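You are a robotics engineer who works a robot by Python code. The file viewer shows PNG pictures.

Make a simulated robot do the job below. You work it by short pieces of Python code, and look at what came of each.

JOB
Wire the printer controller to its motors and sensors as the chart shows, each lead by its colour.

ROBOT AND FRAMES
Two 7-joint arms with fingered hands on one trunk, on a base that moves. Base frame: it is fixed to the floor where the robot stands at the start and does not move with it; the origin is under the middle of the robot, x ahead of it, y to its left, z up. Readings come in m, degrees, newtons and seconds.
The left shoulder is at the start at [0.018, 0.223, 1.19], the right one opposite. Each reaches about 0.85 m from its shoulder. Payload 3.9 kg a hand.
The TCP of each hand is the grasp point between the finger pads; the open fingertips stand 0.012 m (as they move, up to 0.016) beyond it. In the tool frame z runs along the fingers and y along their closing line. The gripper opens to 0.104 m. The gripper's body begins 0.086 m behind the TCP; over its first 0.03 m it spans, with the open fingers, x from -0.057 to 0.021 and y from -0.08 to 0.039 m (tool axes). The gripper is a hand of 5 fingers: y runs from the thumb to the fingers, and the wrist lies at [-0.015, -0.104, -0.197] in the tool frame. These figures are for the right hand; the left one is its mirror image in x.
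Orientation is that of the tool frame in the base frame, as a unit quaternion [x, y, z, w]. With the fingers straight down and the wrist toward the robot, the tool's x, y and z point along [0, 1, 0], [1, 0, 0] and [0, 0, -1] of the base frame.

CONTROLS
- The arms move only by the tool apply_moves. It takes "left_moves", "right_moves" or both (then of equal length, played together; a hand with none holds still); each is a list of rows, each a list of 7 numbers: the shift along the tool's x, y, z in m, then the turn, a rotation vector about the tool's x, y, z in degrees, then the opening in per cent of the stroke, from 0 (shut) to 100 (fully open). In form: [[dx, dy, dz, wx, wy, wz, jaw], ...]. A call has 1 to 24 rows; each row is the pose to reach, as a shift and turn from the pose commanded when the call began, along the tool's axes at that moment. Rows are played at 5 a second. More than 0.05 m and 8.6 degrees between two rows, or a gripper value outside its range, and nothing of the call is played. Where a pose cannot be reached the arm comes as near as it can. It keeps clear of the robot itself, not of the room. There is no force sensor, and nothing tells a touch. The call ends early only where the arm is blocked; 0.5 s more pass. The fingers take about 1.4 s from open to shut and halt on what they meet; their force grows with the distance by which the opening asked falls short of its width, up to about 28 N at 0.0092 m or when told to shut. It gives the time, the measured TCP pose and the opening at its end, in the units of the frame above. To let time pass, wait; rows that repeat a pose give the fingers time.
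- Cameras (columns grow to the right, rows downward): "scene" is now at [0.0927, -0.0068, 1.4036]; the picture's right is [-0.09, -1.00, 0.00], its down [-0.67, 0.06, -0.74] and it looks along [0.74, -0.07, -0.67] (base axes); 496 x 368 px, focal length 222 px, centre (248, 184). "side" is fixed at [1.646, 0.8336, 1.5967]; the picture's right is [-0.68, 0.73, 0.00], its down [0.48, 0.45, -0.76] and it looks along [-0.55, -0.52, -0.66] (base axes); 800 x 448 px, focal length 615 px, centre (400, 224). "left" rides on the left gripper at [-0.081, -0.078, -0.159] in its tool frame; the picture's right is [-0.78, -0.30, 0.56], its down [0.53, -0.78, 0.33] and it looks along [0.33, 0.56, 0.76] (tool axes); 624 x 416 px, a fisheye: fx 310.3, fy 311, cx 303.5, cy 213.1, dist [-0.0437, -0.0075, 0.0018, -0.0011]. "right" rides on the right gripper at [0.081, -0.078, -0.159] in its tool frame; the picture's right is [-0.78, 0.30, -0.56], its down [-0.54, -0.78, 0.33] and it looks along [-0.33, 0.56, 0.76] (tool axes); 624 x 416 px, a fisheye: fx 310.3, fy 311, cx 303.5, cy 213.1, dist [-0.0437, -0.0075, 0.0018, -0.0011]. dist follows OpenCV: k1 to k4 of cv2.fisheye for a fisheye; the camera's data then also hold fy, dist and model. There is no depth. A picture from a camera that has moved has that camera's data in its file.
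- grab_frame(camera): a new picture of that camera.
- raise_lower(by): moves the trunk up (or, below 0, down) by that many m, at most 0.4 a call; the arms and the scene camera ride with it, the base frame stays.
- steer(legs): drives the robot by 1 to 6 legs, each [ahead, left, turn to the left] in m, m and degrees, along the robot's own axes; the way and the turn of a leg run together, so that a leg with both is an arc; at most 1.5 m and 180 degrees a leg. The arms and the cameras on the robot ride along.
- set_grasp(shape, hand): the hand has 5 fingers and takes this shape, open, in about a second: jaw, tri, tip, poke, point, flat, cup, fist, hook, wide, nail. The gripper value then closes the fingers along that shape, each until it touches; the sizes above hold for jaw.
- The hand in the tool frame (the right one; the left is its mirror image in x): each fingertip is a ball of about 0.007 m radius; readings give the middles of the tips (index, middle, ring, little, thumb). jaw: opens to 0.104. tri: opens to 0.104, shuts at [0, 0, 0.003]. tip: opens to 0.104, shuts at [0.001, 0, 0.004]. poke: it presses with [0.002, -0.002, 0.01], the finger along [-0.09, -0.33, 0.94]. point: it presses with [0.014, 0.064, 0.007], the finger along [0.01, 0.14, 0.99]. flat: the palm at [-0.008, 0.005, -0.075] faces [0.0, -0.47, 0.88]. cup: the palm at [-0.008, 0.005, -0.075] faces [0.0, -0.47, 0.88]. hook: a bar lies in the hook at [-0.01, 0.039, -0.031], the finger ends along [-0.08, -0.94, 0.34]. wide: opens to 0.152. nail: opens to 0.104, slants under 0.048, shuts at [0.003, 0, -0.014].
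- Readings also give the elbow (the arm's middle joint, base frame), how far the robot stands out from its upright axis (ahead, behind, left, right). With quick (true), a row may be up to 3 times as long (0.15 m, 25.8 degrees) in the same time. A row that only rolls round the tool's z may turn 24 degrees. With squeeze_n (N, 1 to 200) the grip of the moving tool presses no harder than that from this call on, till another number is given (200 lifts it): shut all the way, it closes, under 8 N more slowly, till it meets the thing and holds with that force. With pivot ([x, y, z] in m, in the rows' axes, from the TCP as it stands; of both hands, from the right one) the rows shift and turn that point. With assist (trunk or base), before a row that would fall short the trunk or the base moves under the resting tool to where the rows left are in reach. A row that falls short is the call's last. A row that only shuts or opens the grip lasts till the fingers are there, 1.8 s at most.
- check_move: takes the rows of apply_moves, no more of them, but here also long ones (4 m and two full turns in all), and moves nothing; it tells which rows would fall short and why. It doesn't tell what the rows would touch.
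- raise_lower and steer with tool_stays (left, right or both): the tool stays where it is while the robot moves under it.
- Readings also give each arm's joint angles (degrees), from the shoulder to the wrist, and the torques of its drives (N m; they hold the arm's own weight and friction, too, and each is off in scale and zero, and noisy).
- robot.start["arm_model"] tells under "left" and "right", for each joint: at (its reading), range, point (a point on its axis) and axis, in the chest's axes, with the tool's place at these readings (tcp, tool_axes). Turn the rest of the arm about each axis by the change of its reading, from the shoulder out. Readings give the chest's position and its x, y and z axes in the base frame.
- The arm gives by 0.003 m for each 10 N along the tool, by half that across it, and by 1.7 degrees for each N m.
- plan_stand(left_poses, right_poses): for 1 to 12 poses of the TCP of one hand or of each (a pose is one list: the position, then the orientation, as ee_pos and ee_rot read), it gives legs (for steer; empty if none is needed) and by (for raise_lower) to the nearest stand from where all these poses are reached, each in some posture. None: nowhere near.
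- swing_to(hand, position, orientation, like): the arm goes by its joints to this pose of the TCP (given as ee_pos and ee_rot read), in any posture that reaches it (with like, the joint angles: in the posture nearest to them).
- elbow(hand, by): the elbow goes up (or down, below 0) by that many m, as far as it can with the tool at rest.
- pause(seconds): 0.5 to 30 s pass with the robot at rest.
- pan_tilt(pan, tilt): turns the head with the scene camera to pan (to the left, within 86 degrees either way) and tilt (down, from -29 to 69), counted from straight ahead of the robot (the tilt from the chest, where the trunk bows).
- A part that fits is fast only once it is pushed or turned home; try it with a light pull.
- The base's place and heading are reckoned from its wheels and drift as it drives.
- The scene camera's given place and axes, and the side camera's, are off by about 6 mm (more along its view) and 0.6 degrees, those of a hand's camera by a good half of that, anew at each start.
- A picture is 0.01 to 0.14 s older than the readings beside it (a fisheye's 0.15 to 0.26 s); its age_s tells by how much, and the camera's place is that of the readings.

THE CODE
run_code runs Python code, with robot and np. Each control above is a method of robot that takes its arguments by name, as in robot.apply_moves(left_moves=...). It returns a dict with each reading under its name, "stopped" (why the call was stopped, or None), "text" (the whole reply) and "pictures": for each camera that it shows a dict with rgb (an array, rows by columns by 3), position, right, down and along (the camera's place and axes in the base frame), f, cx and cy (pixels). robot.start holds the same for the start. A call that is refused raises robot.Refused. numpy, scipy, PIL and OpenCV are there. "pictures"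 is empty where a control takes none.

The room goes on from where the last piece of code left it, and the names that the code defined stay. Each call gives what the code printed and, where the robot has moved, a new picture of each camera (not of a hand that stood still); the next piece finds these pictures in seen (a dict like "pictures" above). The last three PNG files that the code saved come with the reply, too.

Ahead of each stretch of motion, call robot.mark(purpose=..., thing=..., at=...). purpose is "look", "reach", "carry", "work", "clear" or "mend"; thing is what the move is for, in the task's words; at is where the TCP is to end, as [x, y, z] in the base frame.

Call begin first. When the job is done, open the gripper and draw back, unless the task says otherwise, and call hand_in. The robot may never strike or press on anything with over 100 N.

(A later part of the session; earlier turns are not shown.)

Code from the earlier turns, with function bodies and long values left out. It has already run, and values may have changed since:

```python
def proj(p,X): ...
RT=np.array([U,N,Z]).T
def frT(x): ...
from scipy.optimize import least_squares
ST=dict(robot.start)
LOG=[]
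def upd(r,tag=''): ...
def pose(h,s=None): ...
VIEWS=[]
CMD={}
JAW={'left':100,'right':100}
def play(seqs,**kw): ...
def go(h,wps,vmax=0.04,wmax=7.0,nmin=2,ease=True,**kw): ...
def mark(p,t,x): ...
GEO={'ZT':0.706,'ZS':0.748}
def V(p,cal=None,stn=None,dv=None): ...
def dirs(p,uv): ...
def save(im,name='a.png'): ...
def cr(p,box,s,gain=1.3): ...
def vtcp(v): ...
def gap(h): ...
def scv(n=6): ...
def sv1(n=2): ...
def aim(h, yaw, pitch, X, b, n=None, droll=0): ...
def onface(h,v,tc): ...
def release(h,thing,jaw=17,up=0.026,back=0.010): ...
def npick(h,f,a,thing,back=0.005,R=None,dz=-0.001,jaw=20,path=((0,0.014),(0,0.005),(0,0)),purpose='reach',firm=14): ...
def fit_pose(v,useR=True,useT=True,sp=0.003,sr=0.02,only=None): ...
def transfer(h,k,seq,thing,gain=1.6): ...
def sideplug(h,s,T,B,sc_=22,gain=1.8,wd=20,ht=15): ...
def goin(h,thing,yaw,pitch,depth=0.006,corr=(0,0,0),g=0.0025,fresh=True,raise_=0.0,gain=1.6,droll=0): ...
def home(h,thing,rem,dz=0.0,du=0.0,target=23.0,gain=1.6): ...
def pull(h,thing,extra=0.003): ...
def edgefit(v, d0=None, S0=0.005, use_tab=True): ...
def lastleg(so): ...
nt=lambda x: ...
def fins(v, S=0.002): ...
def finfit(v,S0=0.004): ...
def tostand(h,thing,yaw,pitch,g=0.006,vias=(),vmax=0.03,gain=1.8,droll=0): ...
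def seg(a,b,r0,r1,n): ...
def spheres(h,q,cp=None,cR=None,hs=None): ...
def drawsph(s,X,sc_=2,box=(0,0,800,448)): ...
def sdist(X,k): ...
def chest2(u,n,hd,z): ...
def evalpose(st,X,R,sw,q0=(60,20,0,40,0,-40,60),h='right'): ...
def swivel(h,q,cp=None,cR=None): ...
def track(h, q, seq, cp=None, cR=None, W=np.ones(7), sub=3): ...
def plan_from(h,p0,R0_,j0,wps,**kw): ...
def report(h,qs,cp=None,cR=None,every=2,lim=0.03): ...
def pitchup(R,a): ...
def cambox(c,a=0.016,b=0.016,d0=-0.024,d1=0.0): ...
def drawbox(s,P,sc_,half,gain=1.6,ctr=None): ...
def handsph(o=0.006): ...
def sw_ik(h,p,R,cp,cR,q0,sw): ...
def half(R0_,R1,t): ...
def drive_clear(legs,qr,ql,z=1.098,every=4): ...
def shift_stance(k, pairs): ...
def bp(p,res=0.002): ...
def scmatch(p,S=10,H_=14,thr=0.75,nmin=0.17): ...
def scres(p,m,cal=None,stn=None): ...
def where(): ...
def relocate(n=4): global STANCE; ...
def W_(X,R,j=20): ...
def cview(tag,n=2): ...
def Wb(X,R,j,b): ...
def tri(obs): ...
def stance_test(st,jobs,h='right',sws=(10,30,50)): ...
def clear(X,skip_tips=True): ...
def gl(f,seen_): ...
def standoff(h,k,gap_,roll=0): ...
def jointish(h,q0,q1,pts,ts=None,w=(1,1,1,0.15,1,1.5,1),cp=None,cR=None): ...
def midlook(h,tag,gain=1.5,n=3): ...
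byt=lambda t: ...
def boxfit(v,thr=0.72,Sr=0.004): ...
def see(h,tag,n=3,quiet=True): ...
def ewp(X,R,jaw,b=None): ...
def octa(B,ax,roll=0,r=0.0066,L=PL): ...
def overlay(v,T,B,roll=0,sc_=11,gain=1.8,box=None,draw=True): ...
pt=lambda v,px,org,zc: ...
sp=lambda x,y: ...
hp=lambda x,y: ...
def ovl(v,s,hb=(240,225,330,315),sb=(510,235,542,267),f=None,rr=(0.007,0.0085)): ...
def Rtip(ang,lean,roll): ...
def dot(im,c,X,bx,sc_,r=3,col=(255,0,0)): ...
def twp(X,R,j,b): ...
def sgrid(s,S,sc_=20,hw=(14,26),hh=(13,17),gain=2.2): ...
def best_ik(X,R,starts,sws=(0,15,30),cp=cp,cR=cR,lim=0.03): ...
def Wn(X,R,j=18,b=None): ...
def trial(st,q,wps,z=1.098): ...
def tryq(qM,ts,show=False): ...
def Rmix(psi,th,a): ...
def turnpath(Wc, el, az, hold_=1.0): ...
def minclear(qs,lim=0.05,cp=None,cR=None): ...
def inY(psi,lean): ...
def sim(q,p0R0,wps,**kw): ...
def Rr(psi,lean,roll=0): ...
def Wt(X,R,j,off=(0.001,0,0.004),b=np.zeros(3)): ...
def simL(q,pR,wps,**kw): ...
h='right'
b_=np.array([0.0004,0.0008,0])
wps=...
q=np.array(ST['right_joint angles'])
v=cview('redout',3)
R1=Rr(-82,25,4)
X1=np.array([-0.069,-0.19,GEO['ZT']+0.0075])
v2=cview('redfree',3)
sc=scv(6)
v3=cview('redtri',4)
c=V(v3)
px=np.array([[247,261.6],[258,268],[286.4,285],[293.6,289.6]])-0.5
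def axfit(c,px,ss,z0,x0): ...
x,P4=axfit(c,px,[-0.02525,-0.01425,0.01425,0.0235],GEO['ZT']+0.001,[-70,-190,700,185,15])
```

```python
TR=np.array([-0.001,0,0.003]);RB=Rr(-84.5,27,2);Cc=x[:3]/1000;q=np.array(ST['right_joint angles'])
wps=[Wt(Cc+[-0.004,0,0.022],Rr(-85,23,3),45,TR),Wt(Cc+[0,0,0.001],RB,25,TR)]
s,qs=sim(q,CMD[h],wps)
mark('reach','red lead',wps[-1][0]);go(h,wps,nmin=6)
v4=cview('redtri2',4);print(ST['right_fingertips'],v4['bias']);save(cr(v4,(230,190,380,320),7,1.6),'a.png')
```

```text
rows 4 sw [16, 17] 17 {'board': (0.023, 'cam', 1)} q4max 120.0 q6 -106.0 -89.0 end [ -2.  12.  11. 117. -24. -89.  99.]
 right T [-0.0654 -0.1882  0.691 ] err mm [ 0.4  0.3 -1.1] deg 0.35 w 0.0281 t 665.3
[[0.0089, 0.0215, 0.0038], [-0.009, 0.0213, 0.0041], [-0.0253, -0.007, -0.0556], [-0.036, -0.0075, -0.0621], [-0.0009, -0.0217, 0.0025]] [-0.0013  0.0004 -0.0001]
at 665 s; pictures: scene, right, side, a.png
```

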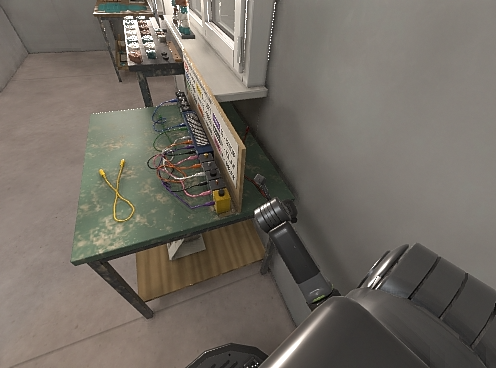

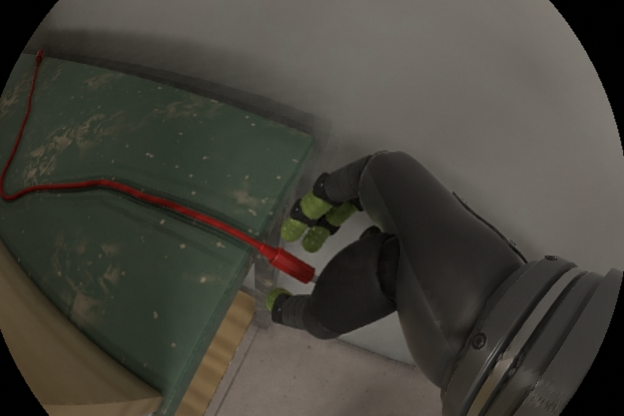

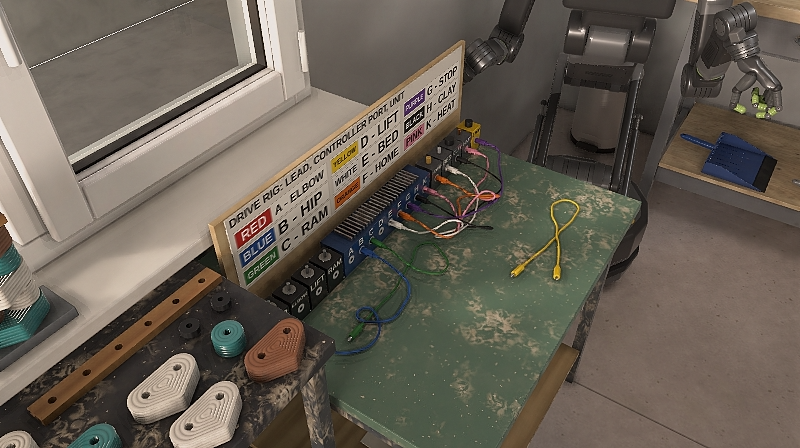

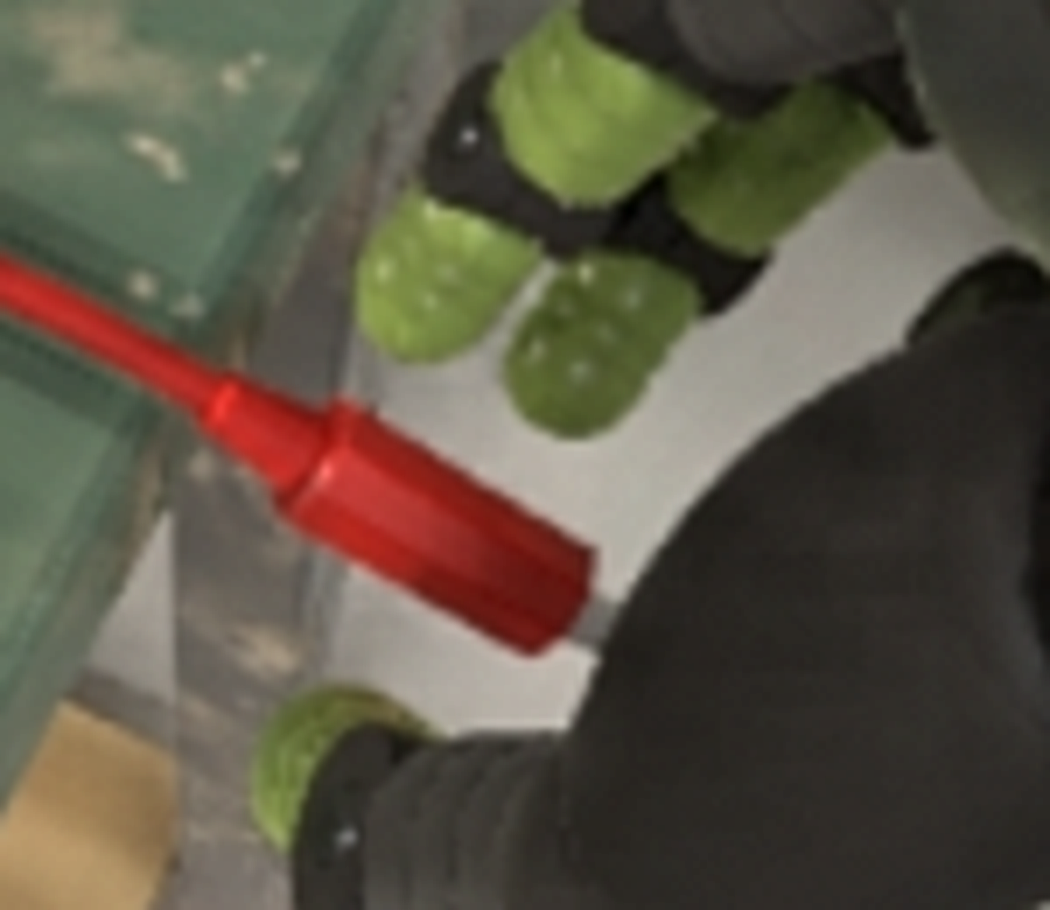

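```python
o3=(np.array([[285,345],[405,418],[712,612],[778,648]])/11+[220,230]-0.5,[-0.02525,-0.01425,0.01425,0.0235]);o4=(np.array([[212,402],[318,458],[560,600]])/7+[230,190]-0.5,[-0.02525,-0.01425,0.01425])
def P_(x,ss):
    a,s=np.radians(x[3:5]);d=np.array([np.cos(a)*np.cos(s),np.sin(a)*np.cos(s),-np.sin(s)]);return x[:3]/1000+np.array(ss)[:,None]*d
r_=least_squares(lambda x:np.r_[(proj(V(v3),P_(x,o3[1]))-o3[0]).ravel(),(proj(V(v4),P_(x,o4[1]))-o4[0]).ravel()],x);print(r_.x.round(1),r_.fun.round(1))
r2=least_squares(lambda x:np.r_[(proj(V(v3),P_(x,o3[1]))-o3[0]).ravel(),(proj(V(v4),P_(x,o4[1]))-o4[0]).ravel(),(P_(x,[-0.02525])[0,2]-GEO['ZT']-0.001)*1000],x);print(r2.x.round(1),r2.fun.round(1))
p_,R_=vtcp(v4)
for xx in(r_.x,r2.x): print(((P_(xx,[-0.01425,0,0.01425])-p_)@R_*1000).round(1))
```

```text
[ -65.1 -190.1  680.3  184.8   27.1] [ 0.2 -0.2  0.5  0.2 -0.5 -1.1  1.5  0.4  0.4 -0.1 -0.7  0.4 -1.1  0.3]
[ -65.1 -188.1  686.2  186.4   30.6] [ 0.8  0.9  1.1  1.1 -0.3 -0.7  1.5  0.6 -0.1 -1.  -1.  -0.3 -1.5 -0.3 -0.8]
[[ 10.7   2.6  11.1]
 [ -3.6   2.7  11.2]
 [-17.8   2.8  11.3]]
[[ 13.4   0.    5.1]
 [ -0.8   0.5   6.1]
 [-15.    1.    7. ]]
at 665 s; pictures: none, as the robot has not moved
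```

```python
for a4,a3 in(((143,285),(187,178)),((187,303),(248,212)),((153,155),(228,8)),((285,160),(385,8)),((212,402),(285,345)),((340,402),(445,342)),((277,500),(350,480)),((597,552),(765,548)),((527,657),(668,685))):
    X=tri([(v4,np.array(a4)/7+[230,190]-0.5),(v3,np.array(a3)/11+[220,230]-0.5)]);print(X.round(4),round((X[2]-GEO['ZT'])*1000,1))
```

```text
[-0.0317 -0.1948  0.6931] -5.7
[-0.0364 -0.1943  0.6946] -4.2
[-0.0289 -0.2029  0.7025] 3.7
[-0.0379 -0.2115  0.6953] -3.5
[-0.0426 -0.1879  0.6922] -6.6
[-0.0521 -0.195   0.6876] -11.2
[-0.0509 -0.1837  0.6867] -12.1
[-0.0794 -0.1953  0.6793] -19.5
[-0.0775 -0.1835  0.6774] -21.4
at 665 s; pictures: none, as the robot has not moved
```

```python
p,R=CMD[h];p=p+R@np.array([-0.001,0.001,0.0048])
play({h:[(p,R,25),(p,R,0)]},squeeze_n=8);print(ST['right_fingertips'])
v5=cview('redtri3',4);save(cr(v5,(230,190,380,320),7,1.6),'a.png')
```

```text
right T [-0.0649 -0.1892  0.6875] err mm [-0.4 -0.1  0.2] deg 0.35 w 0.0047 t 666.9
[[0.0093, 0.0069, 0.0031], [-0.0094, 0.005, 0.0024], [-0.0246, -0.0075, -0.0574], [-0.0369, -0.0084, -0.0628], [0.0, -0.0061, 0.0003]]
at 667 s; pictures: scene, right, side, a.png
```

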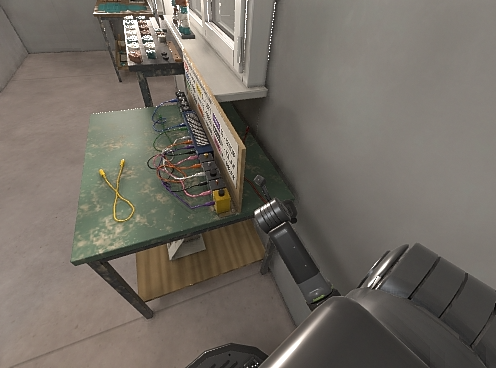

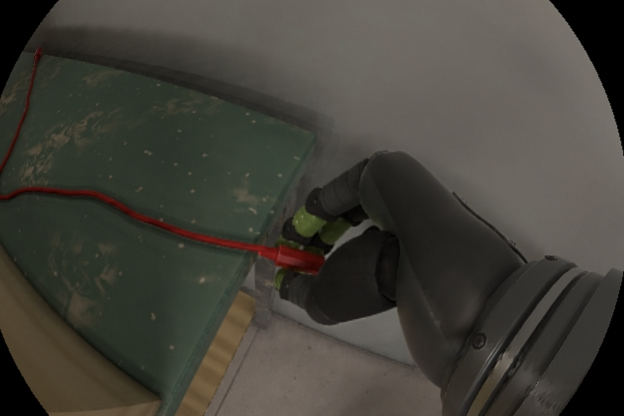

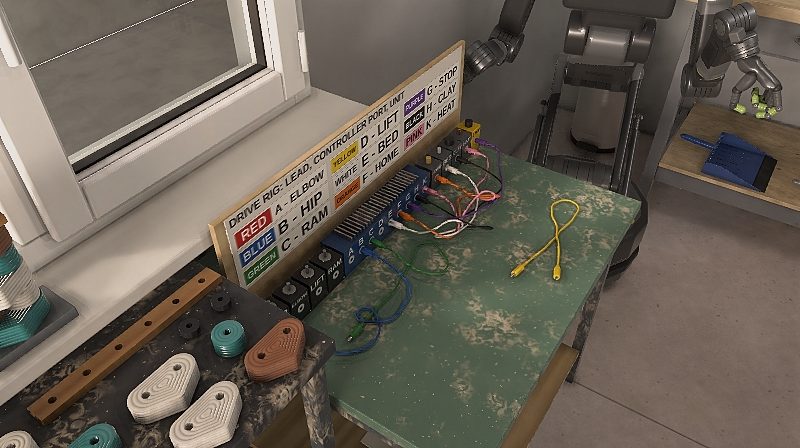

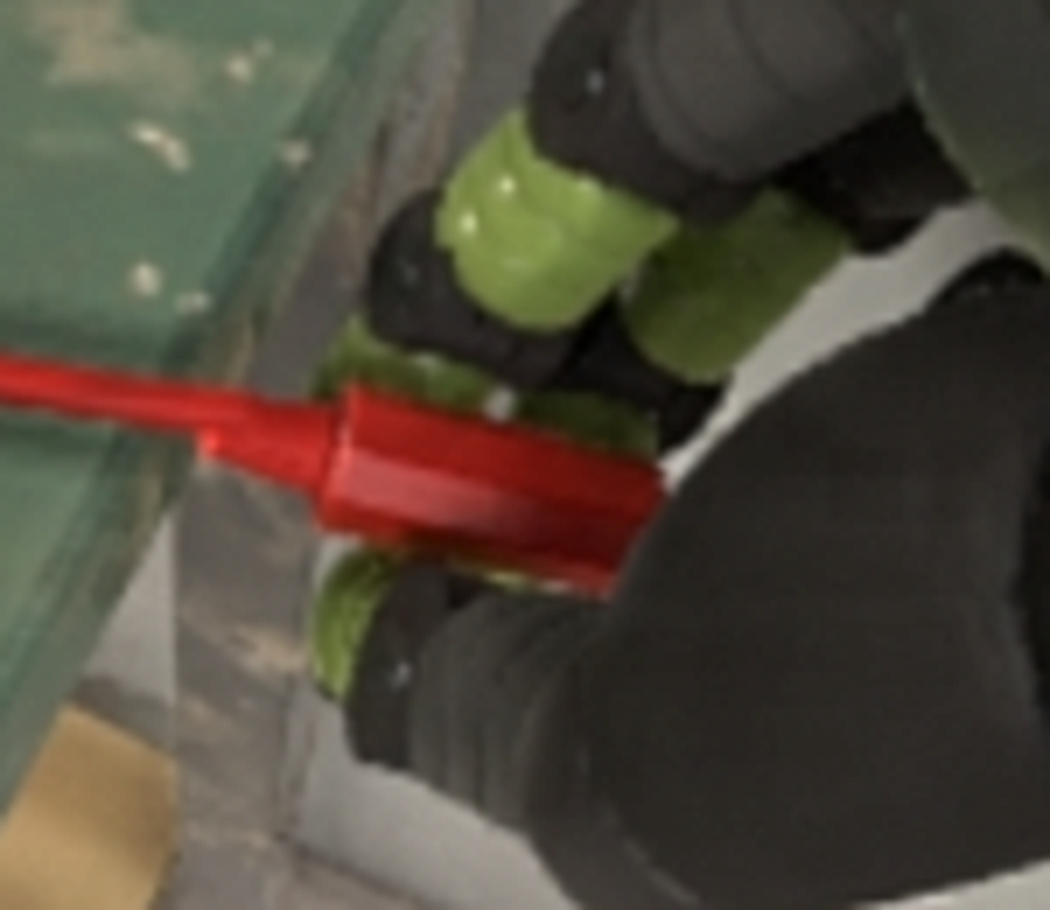

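```python
p,R=CMD[h];p=p+R@np.array([0,0,-0.0045])
mark('mend','red lead',p)
play({h:[(CMD[h][0],R,21),(p,R,21)]});print(ST['right_fingertips'])
v6=cview('redtri4',4);im=cr(v6,(230,190,380,320),7,1.6).copy();p_,R_=vtcp(v6);c=V(v6)
for t in np.array(ST['right_fingertips'])[[0,1,4]]: dot(im,c,p_+R_@t,(230,190,380,320),7,4,(0,0,255))
for xx in(-0.01425,0.01425): dot(im,c,p_+R_@np.array([xx,0,0.005]),(230,190,380,320),7,4,(255,255,0))
save(im,'a.png');print(v6['bias'])
```

```text
right T [-0.0669 -0.1906  0.6908] err mm [-0.4 -1.2 -0.5] deg 0.35 w 0.0225 t 668.6
[[0.0078, 0.018, 0.0045], [-0.0093, 0.0185, 0.0027], [-0.025, -0.007, -0.0556], [-0.0365, -0.0082, -0.0618], [-0.0004, -0.0189, 0.0029]]
[-0.001  -0.0002  0.0005]
at 669 s; pictures: scene, right, side, a.png
```

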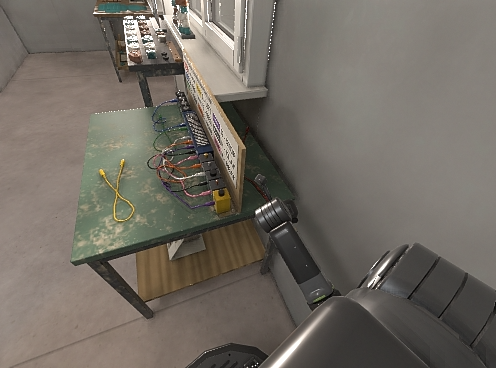

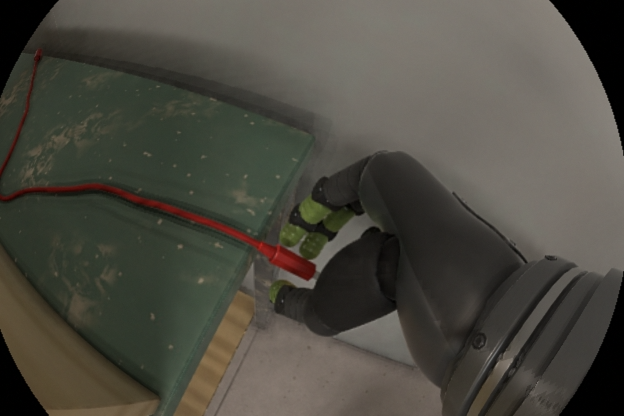

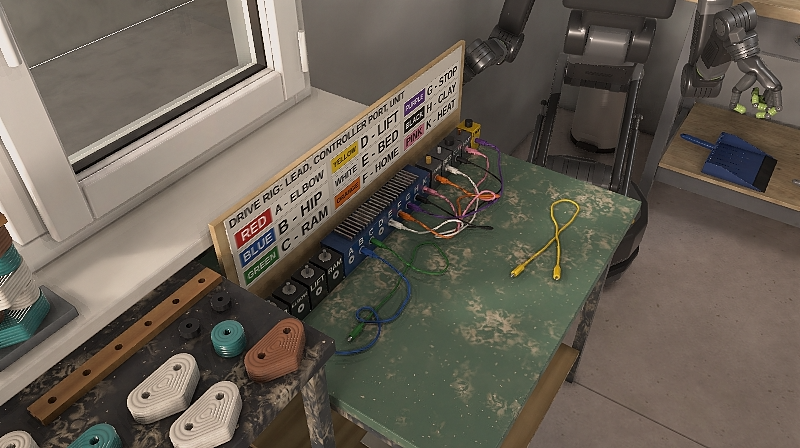

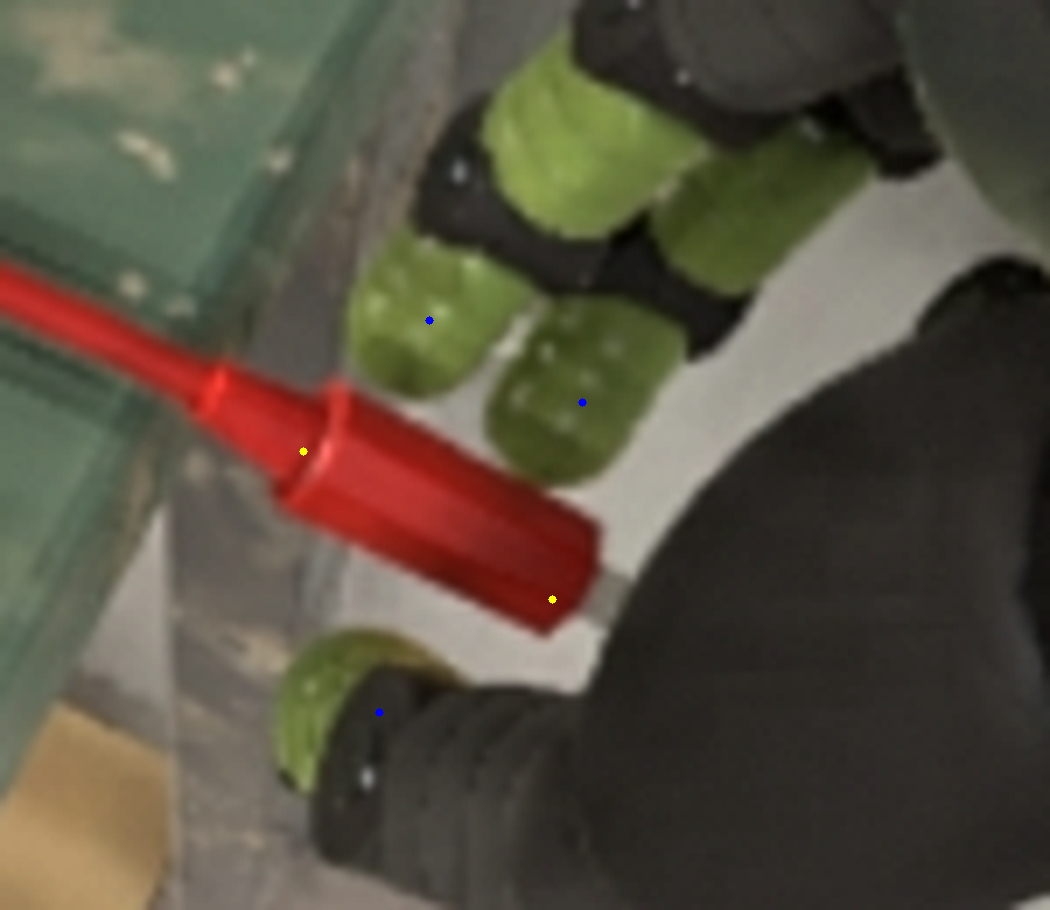

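```python
o6=(np.array([[208,388],[310,447],[568,577]])/7+[230,190]-0.5,[-0.02525,-0.01425,0.01425])
for dz in(0.002,0,-0.002):
  for ang in(None,185):
    r2=least_squares(lambda x:np.r_[(proj(c,P_(x,o6[1]))-o6[0]).ravel(),(P_(x,[-0.02525])[0,2]-GEO['ZT']-dz)*1000,0 if ang is None else (x[3]-ang)*0.3],x);print(r2.x.round(1),r2.fun.round(1),((P_(r2.x,[-0.01425,0,0.01425])-p_)@R_*1000).round(1).tolist())
```

```text
[ -65.8 -190.3  689.3  188.6   27.2] [-0.2  0.2  0.3 -0.2 -0.1  0.1 -0.   0. ] [[14.5, -0.1, 2.9], [0.3, 0.9, 3.0], [-13.9, 1.8, 3.0]]
[ -65.9 -190.2  689.4  187.8   26.6] [-0.3 -0.1  0.3 -0.3  0.   0.4 -0.1  0.8] [[14.6, -0.1, 2.9], [0.4, 0.7, 2.8], [-13.9, 1.5, 2.7]]
[ -65.7 -190.9  687.7  188.1   26.1] [-0.2  0.2  0.3 -0.2 -0.1  0.1 -0.   0. ] [[13.9, 0.7, 4.6], [-0.3, 1.5, 4.4], [-14.5, 2.4, 4.2]]
[ -65.7 -190.8  687.9  187.4   25.5] [-0.3 -0.   0.3 -0.3  0.   0.4 -0.1  0.7] [[14.0, 0.7, 4.5], [-0.3, 1.4, 4.2], [-14.5, 2.1, 3.9]]
[ -65.6 -191.5  686.2  187.5   24.9] [-0.2  0.2  0.3 -0.3 -0.1  0.1 -0.   0. ] [[13.3, 1.5, 6.2], [-0.9, 2.2, 5.7], [-15.2, 2.9, 5.3]]
[ -65.6 -191.4  686.3  186.9   24.4] [-0.2  0.   0.2 -0.3  0.   0.3 -0.1  0.6] [[13.3, 1.5, 6.2], [-0.9, 2.1, 5.6], [-15.1, 2.7, 5.0]]
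at 669 s; pictures: none, as the robot has not moved
```

```python
p,R=CMD[h];p=p+R@np.array([0,0.0014,-0.0007])
play({h:[(p,R,18),(p,R,0)]},squeeze_n=5);print(ST['right_fingertips'])
v5=cview('redtri5',4);im=cr(v5,(230,190,380,320),7,1.6).copy();p_,R_=vtcp(v5);c=V(v5)
for t in np.array(ST['right_fingertips'])[[0,1,4]]: dot(im,c,p_+R_@t,(230,190,380,320),7,4,(0,0,255))
for xx in(-0.01425,0.01425): dot(im,c,p_+R_@np.array([xx,0,0.005]),(230,190,380,320),7,4,(255,255,0))
save(im,'a.png')
```

```text
right T [-0.0666 -0.1912  0.693 ] err mm [ 0.1 -0.3  1.1] deg 0.35 w 0.0099 t 669.9
[[0.0099, 0.0111, 0.0039], [-0.0083, 0.0111, 0.0037], [-0.0259, -0.0071, -0.0571], [-0.0365, -0.0081, -0.0642], [0.0006, -0.0127, 0.0037]]
at 670 s; pictures: scene, right, side, a.png
```

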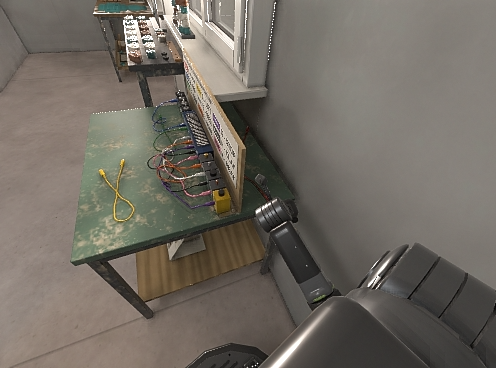

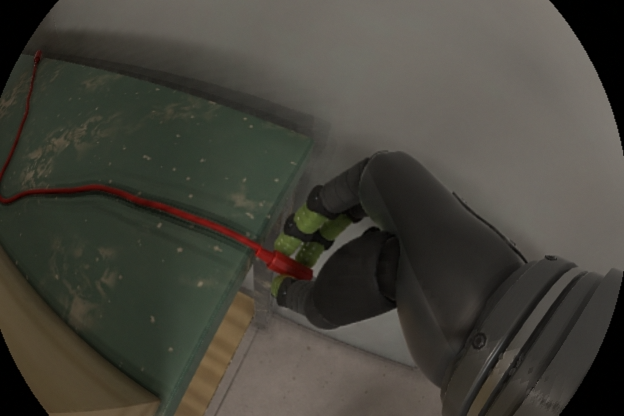

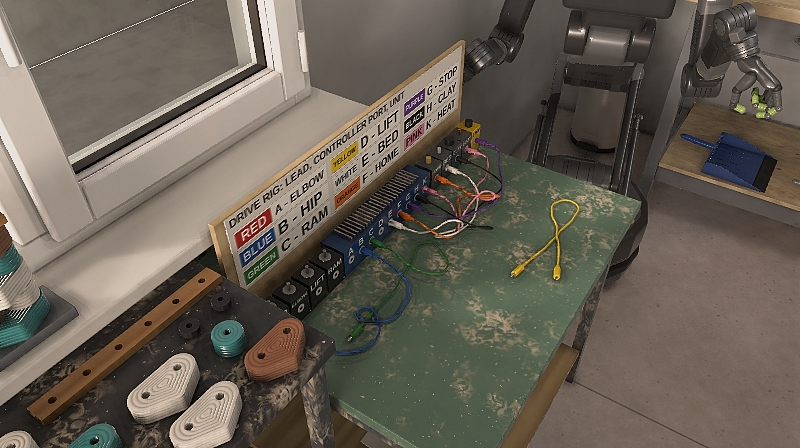

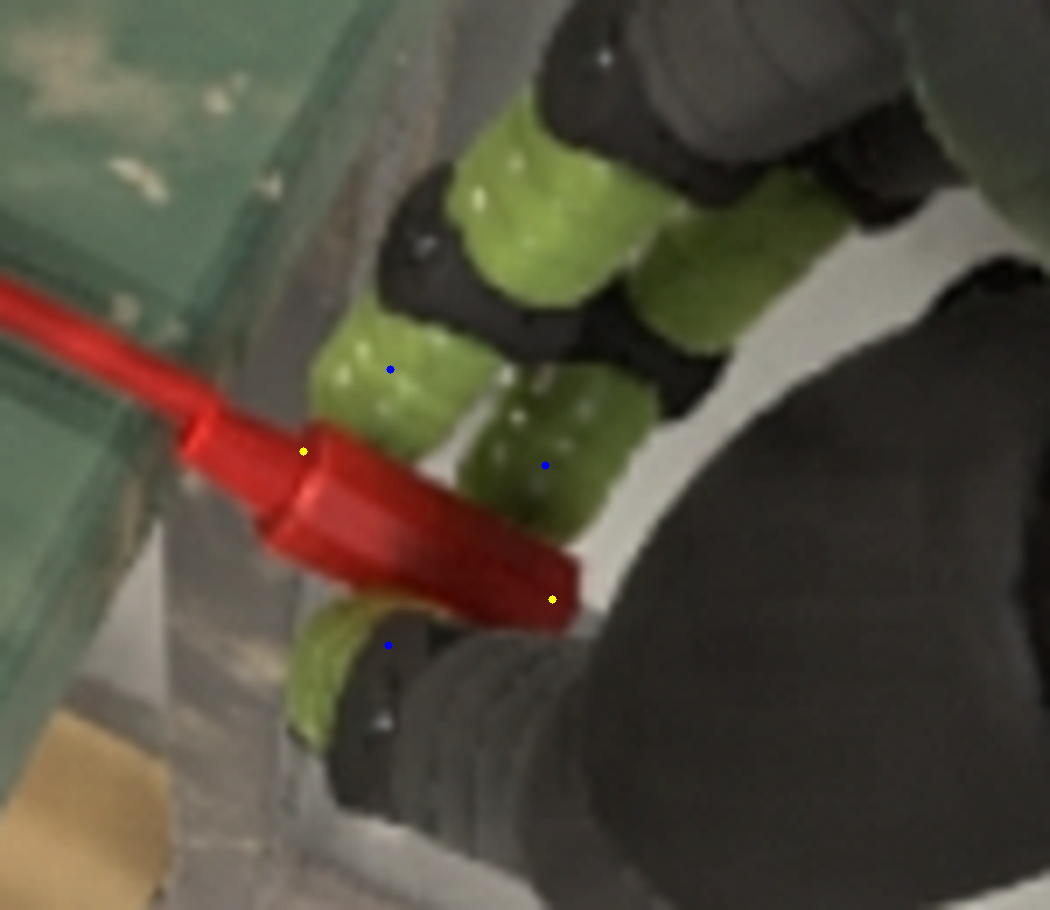

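```python
def toolpt(v,px,y):
    c=V(v);p_,R_=vtcp(v);d=(c['R']@dirs(v,np.array([px],float))[0])@R_;o=(c['position']-p_)@R_;return o+d*(y-o[1])/d[1]
for y in(-0.0008,0.0003):
    print([ (toolpt(v5,np.array(a)/7+[230,190]-0.5,y)*1000).round(1) for a in((198,430),(292,490),(550,597))])
save(cr(v5,(250,230,330,300),13,1.9),'a.png')
vv=VIEWS[206];save(cr(vv,(250,230,330,300),13,1.2),'b.png');print(vv['st']['right_fingertips'])
```

```text
[array([22.1, -0.8, 11. ]), array([11.4, -0.8, 11.6]), array([-12.8,  -0.8,   3.1])]
[array([21.3,  0.3, 13.3]), array([10.4,  0.3, 13.9]), array([-14.1,   0.3,   5.4])]
[[-0.0002, 0.0128, 0.0051], [-0.0084, -0.0025, -0.0536], [-0.0252, -0.0058, -0.0616], [-0.0358, -0.0073, -0.069], [0.0007, -0.0105, 0.0033]]
at 670 s; pictures: a.png, b.png
```

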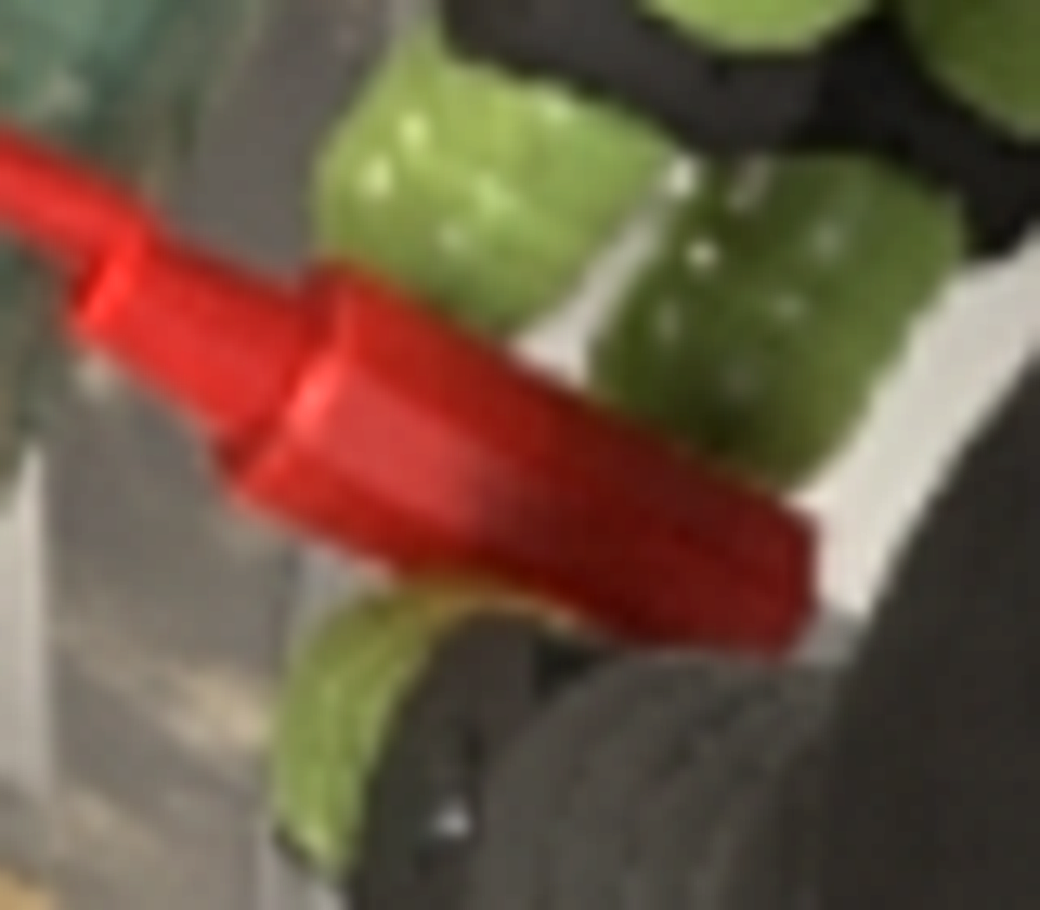

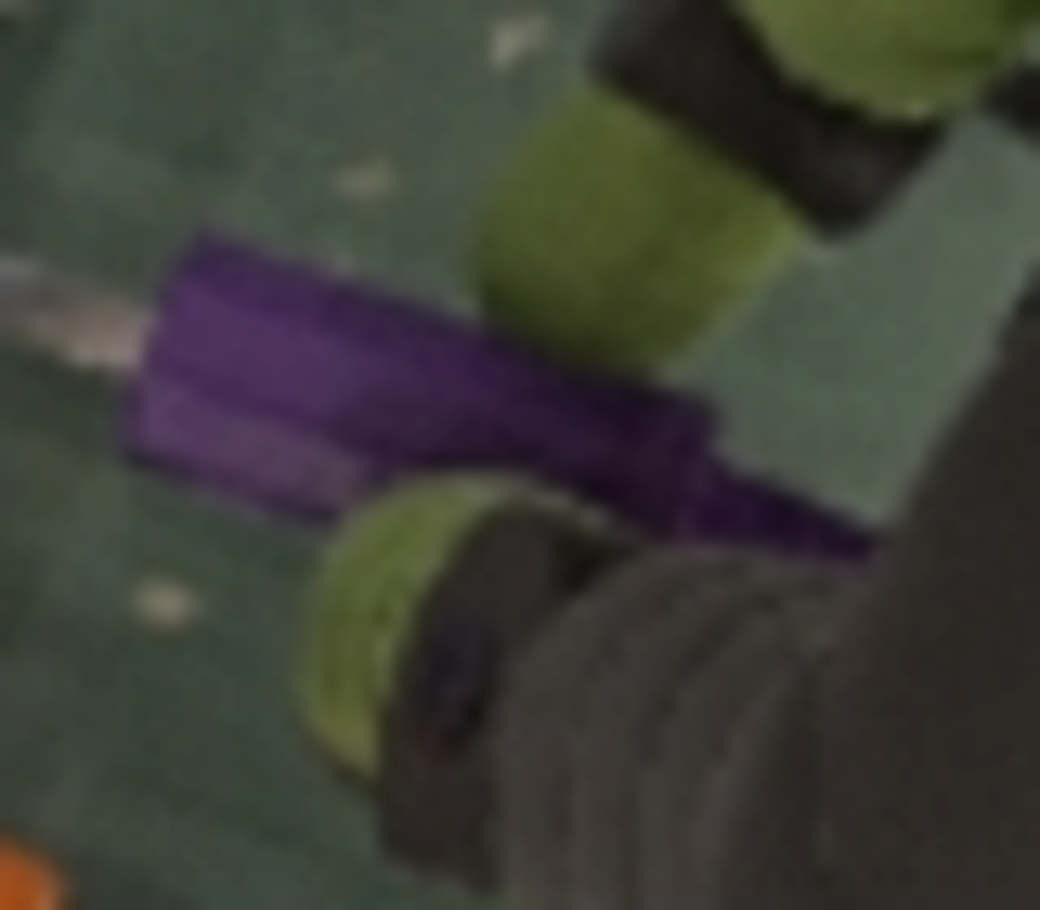

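```python
def desc(R):
    R=RT.T@R;return 'x',R[:,0].round(2),'y',R[:,1].round(2),'z',R[:,2].round(2)
for t,r in LOG:
    if r.get('time_s') in(620.7,624.6): print(desc(pose(h,r)[1]),r['right_joint angles'])
q=np.array(ST['right_joint angles']);print(q,swivel(h,q))
def Rq(fw,dn,spin):
    # fingers toward rig yaw fw, dn deg below horizontal; spin 0: index side up, 90: index side to the left
    f,d,s=np.radians([fw,dn,spin]);z=np.array([np.cos(f)*np.cos(d),np.sin(f)*np.cos(d),-np.sin(d)]);l=np.array([-np.sin(f),np.cos(f),0]);u=np.cross(z,l);x=u*np.cos(s)+l*np.sin(s);return RT@np.array([x,np.cross(z,x),z]).T
print(desc(RB),desc(Rq(2,63,3)))
for end in((5,-5,60),(10,-10,80),(0,0,40),(15,-20,90)):
    wps=[(frT([-0.055,-0.192,0.735]),Rr(-83,29,3),0),(frT([0.0,-0.195,0.87]),Rr(-75,38,6),0),(frT([0.055,-0.193,1.08]),Rq(0,35,20),0),(frT([0.08,-0.17,1.33]),Rq(end[0]/2,(35+end[1])/2,(20+end[2])/2),0),(frT([0.07,-0.14,1.59]),Rq(*end),0)]
    s,qs=sim(q,CMD[h],wps)
```

```text
('x', array([0.45, 0.29, 0.85]), 'y', array([ 0.31, -0.94,  0.15]), 'z', array([ 0.84,  0.19, -0.51])) [39.4, 30.3, 12.2, 128.2, -7.5, -100.6, 82.7]
('x', array([0.05, 0.34, 0.94]), 'y', array([ 0.25, -0.91,  0.32]), 'z', array([ 0.97,  0.22, -0.13])) [84.7, 28.0, -7.4, 110.9, -12.9, -97.9, 80.3]
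[ -2.   12.   10.9 117.1 -23.5 -88.9  99.1] 17.223139386527283
('x', array([0.89, 0.07, 0.45]), 'y', array([ 0.1 , -0.99, -0.03]), 'z', array([ 0.45,  0.07, -0.89])) ('x', array([0.89, 0.08, 0.45]), 'y', array([ 0.08, -1.  ,  0.02]), 'z', array([ 0.45,  0.02, -0.89]))
  rows 26 sw [17, 18, 17, 22, 26, 26, 24, 22, 19] 19 {'board': (0.033, 'cam', 0), 'wall': (0.025, 'ua5', 15)} q4max 127.0 q6 -106.0 -56.0 end [110.  33. -20.  81.  -5. -56.  53.]
  rows 26 sw [17, 18, 17, 22, 27, 27, 26, 24, 22] 22 {'board': (0.033, 'cam', 0), 'wall': (-0.004, 'ua5', 19)} q4max 127.0 q6 -106.0 -36.0 end [107.  43. -23.  81.  14. -36.  36.]
  rows 26 sw [17, 18, 17, 23, 25, 24, 23, 21, 20] 20 {'board': (0.033, 'cam', 0), 'wall': (0.031, 'ua5', 11)} q4max 128.0 q6 -105.0 -73.0 end [116.  25. -22.  74. -20. -73.  68.]
  rows 26 sw [17, 18, 17, 23, 27, 29, 29, 28, 30] 31 {'board': (0.033, 'cam', 0), 'wall': (-0.026, 'ua5', 19)} q4max 127.0 q6 -106.0 -14.0 end [106.  50. -31.  77.  15. -14.  41.]
at 670 s; pictures: none, as the robot has not moved
```

```python
wps=[(frT([-0.055,-0.192,0.735]),Rr(-83,29,3),0),(frT([0.0,-0.195,0.87]),Rr(-75,38,6),0),(frT([0.07,-0.185,1.08]),Rq(5,33,18),0)]
s,qs=sim(q,CMD[h],wps,vmax=0.035)
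mark('carry','red lead',frT([0.5,0.25,0.72]));go(h,wps,vmax=0.035);print(ST['right_fingertips'])
q=np.array(ST['right_joint angles']);print(q,swivel(h,q),minclear([q],0.06))
v=cview('redup',3);save(cr(v,(0,0,624,416),2,1.2),'a.png');save(cr(v,(230,190,380,320),7,1.2),'b.png');sc=scv(3);save(cr(sc,(180,40,360,230),5,1.5),'c.png')
```

```text
rows 14 sw [17, 18, 17, 18, 22] 23 {'board': (0.033, 'cam', 0), 'wall': (0.032, 'fing', 7)} q4max 127.0 q6 -105.0 -90.0 end [  41.   32.    5.  124.  -14. -100.   83.]
 right T [ 0.0717 -0.1847  1.0812] err mm [1.7 0.3 1.2] deg 0.36 w 0.0067 t 674.0
[[0.0091, 0.0103, 0.0038], [-0.0091, 0.0102, 0.0043], [-0.0247, -0.0052, -0.0649], [-0.0369, -0.0055, -0.0689], [0.0004, -0.0144, 0.0036]]
[ 41.5  32.4   5.1 123.6 -14.  -99.6  83. ] 22.84899931831431 {'wall': (0.035, 'ua5', 0)}
at 675 s; pictures: scene, right, side, a.png, b.png, c.png
```

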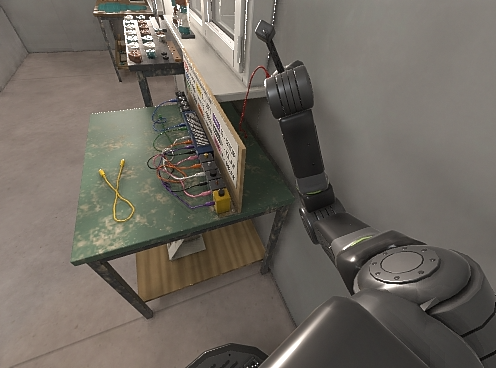

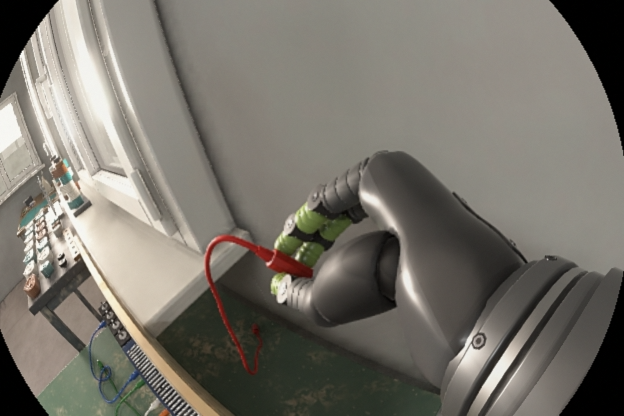

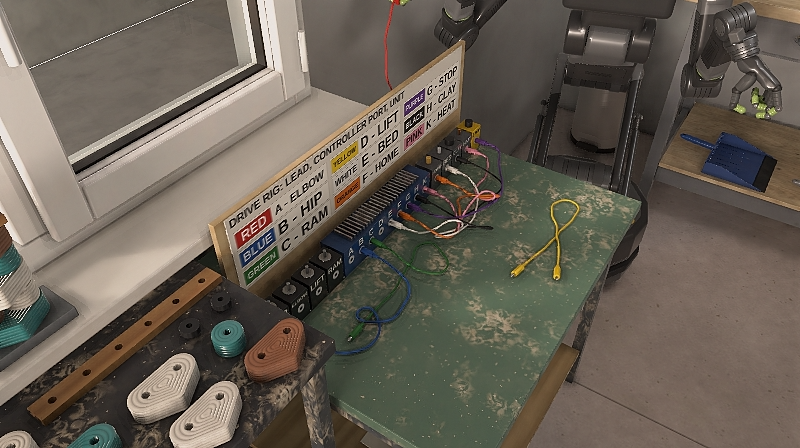

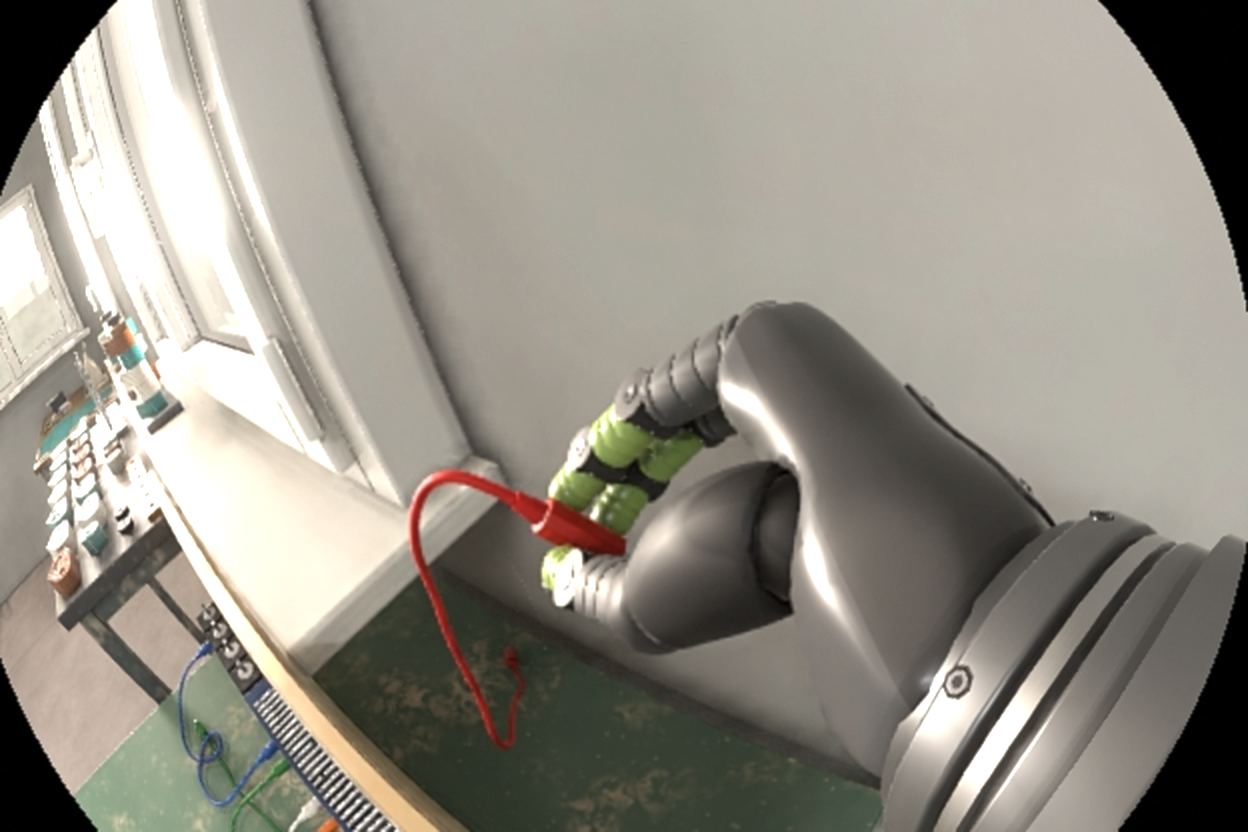

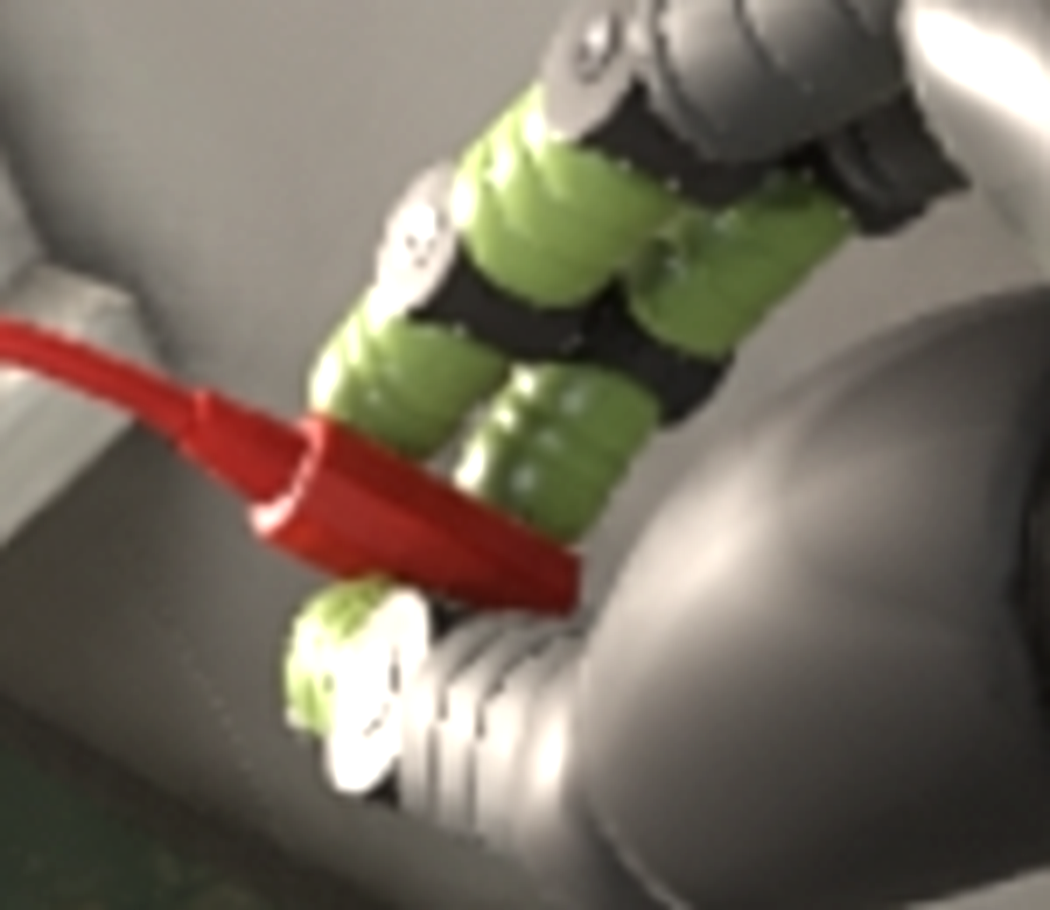

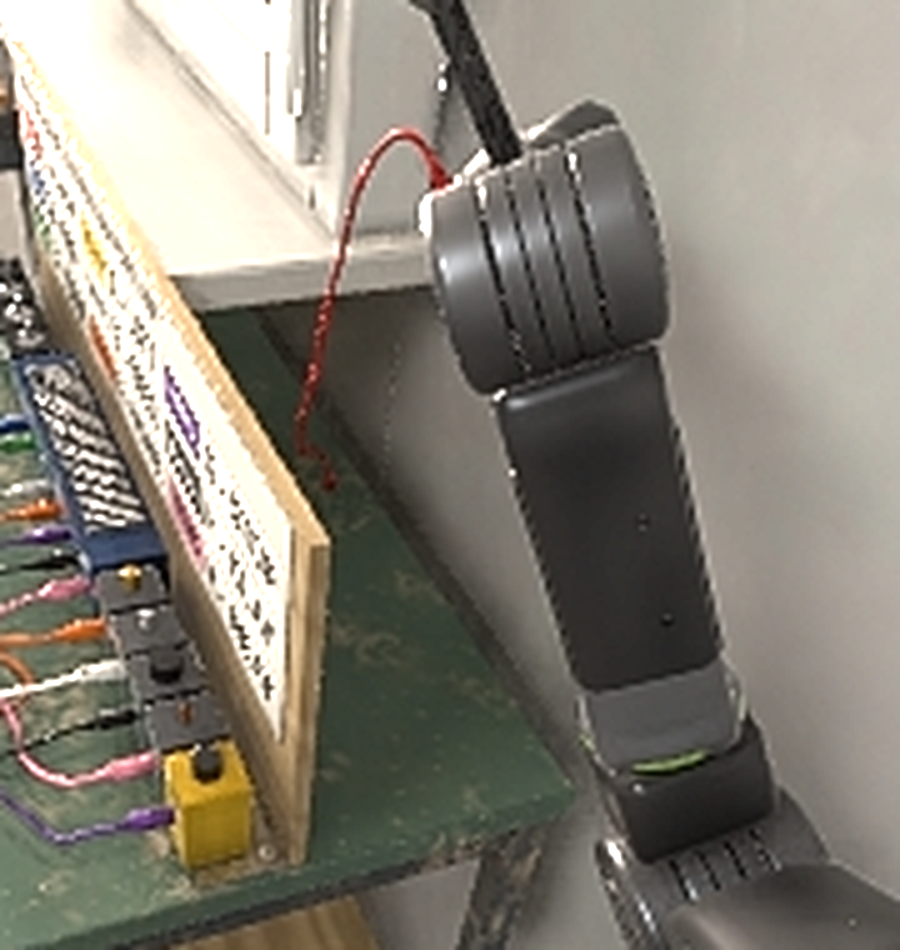

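```python
wps=[(frT([0.085,-0.178,1.30]),Rq(2,20,24),0),(frT([0.07,-0.155,1.53]),Rq(0,6,35),0)]
s,qs=sim(q,CMD[h],wps,vmax=0.035)
mc=minclear(qs,0.025)
if not mc:
    go(h,wps,vmax=0.035);print(ST['right_fingertips'])
    q=np.array(ST['right_joint angles']);print(q,swivel(h,q),minclear([q],0.06))
    v=cview('redup2',2);save(cr(v,(0,0,624,416),2,1.2),'a.png');s_=sv1(2);save(cr(s_,(300,0,560,150),4,1.2),'b.png');sc=scv(3);save(cr(sc,(150,0,380,200),5,1.5),'c.png')
```

```text
rows 15 sw [23, 22, 21, 20, 20] 20 {} q4max 123.0 q6 -102.0 -83.0 end [110.  27. -19.  83. -18. -83.  68.]
 right T [ 0.0717 -0.1541  1.5307] err mm [1.7 0.9 0.7] deg 0.4 w 0.008 t 677.9
[[0.0091, 0.0103, 0.0038], [-0.009, 0.0116, 0.0039], [-0.0247, -0.0052, -0.0649], [-0.0369, -0.0055, -0.0689], [0.0014, -0.0129, 0.0032]]
[109.   26.8 -18.4  82.5 -19.1 -83.   67.9] 19.026605784398257 {}
at 682 s; pictures: scene, right, side, a.png, b.png, c.png
```

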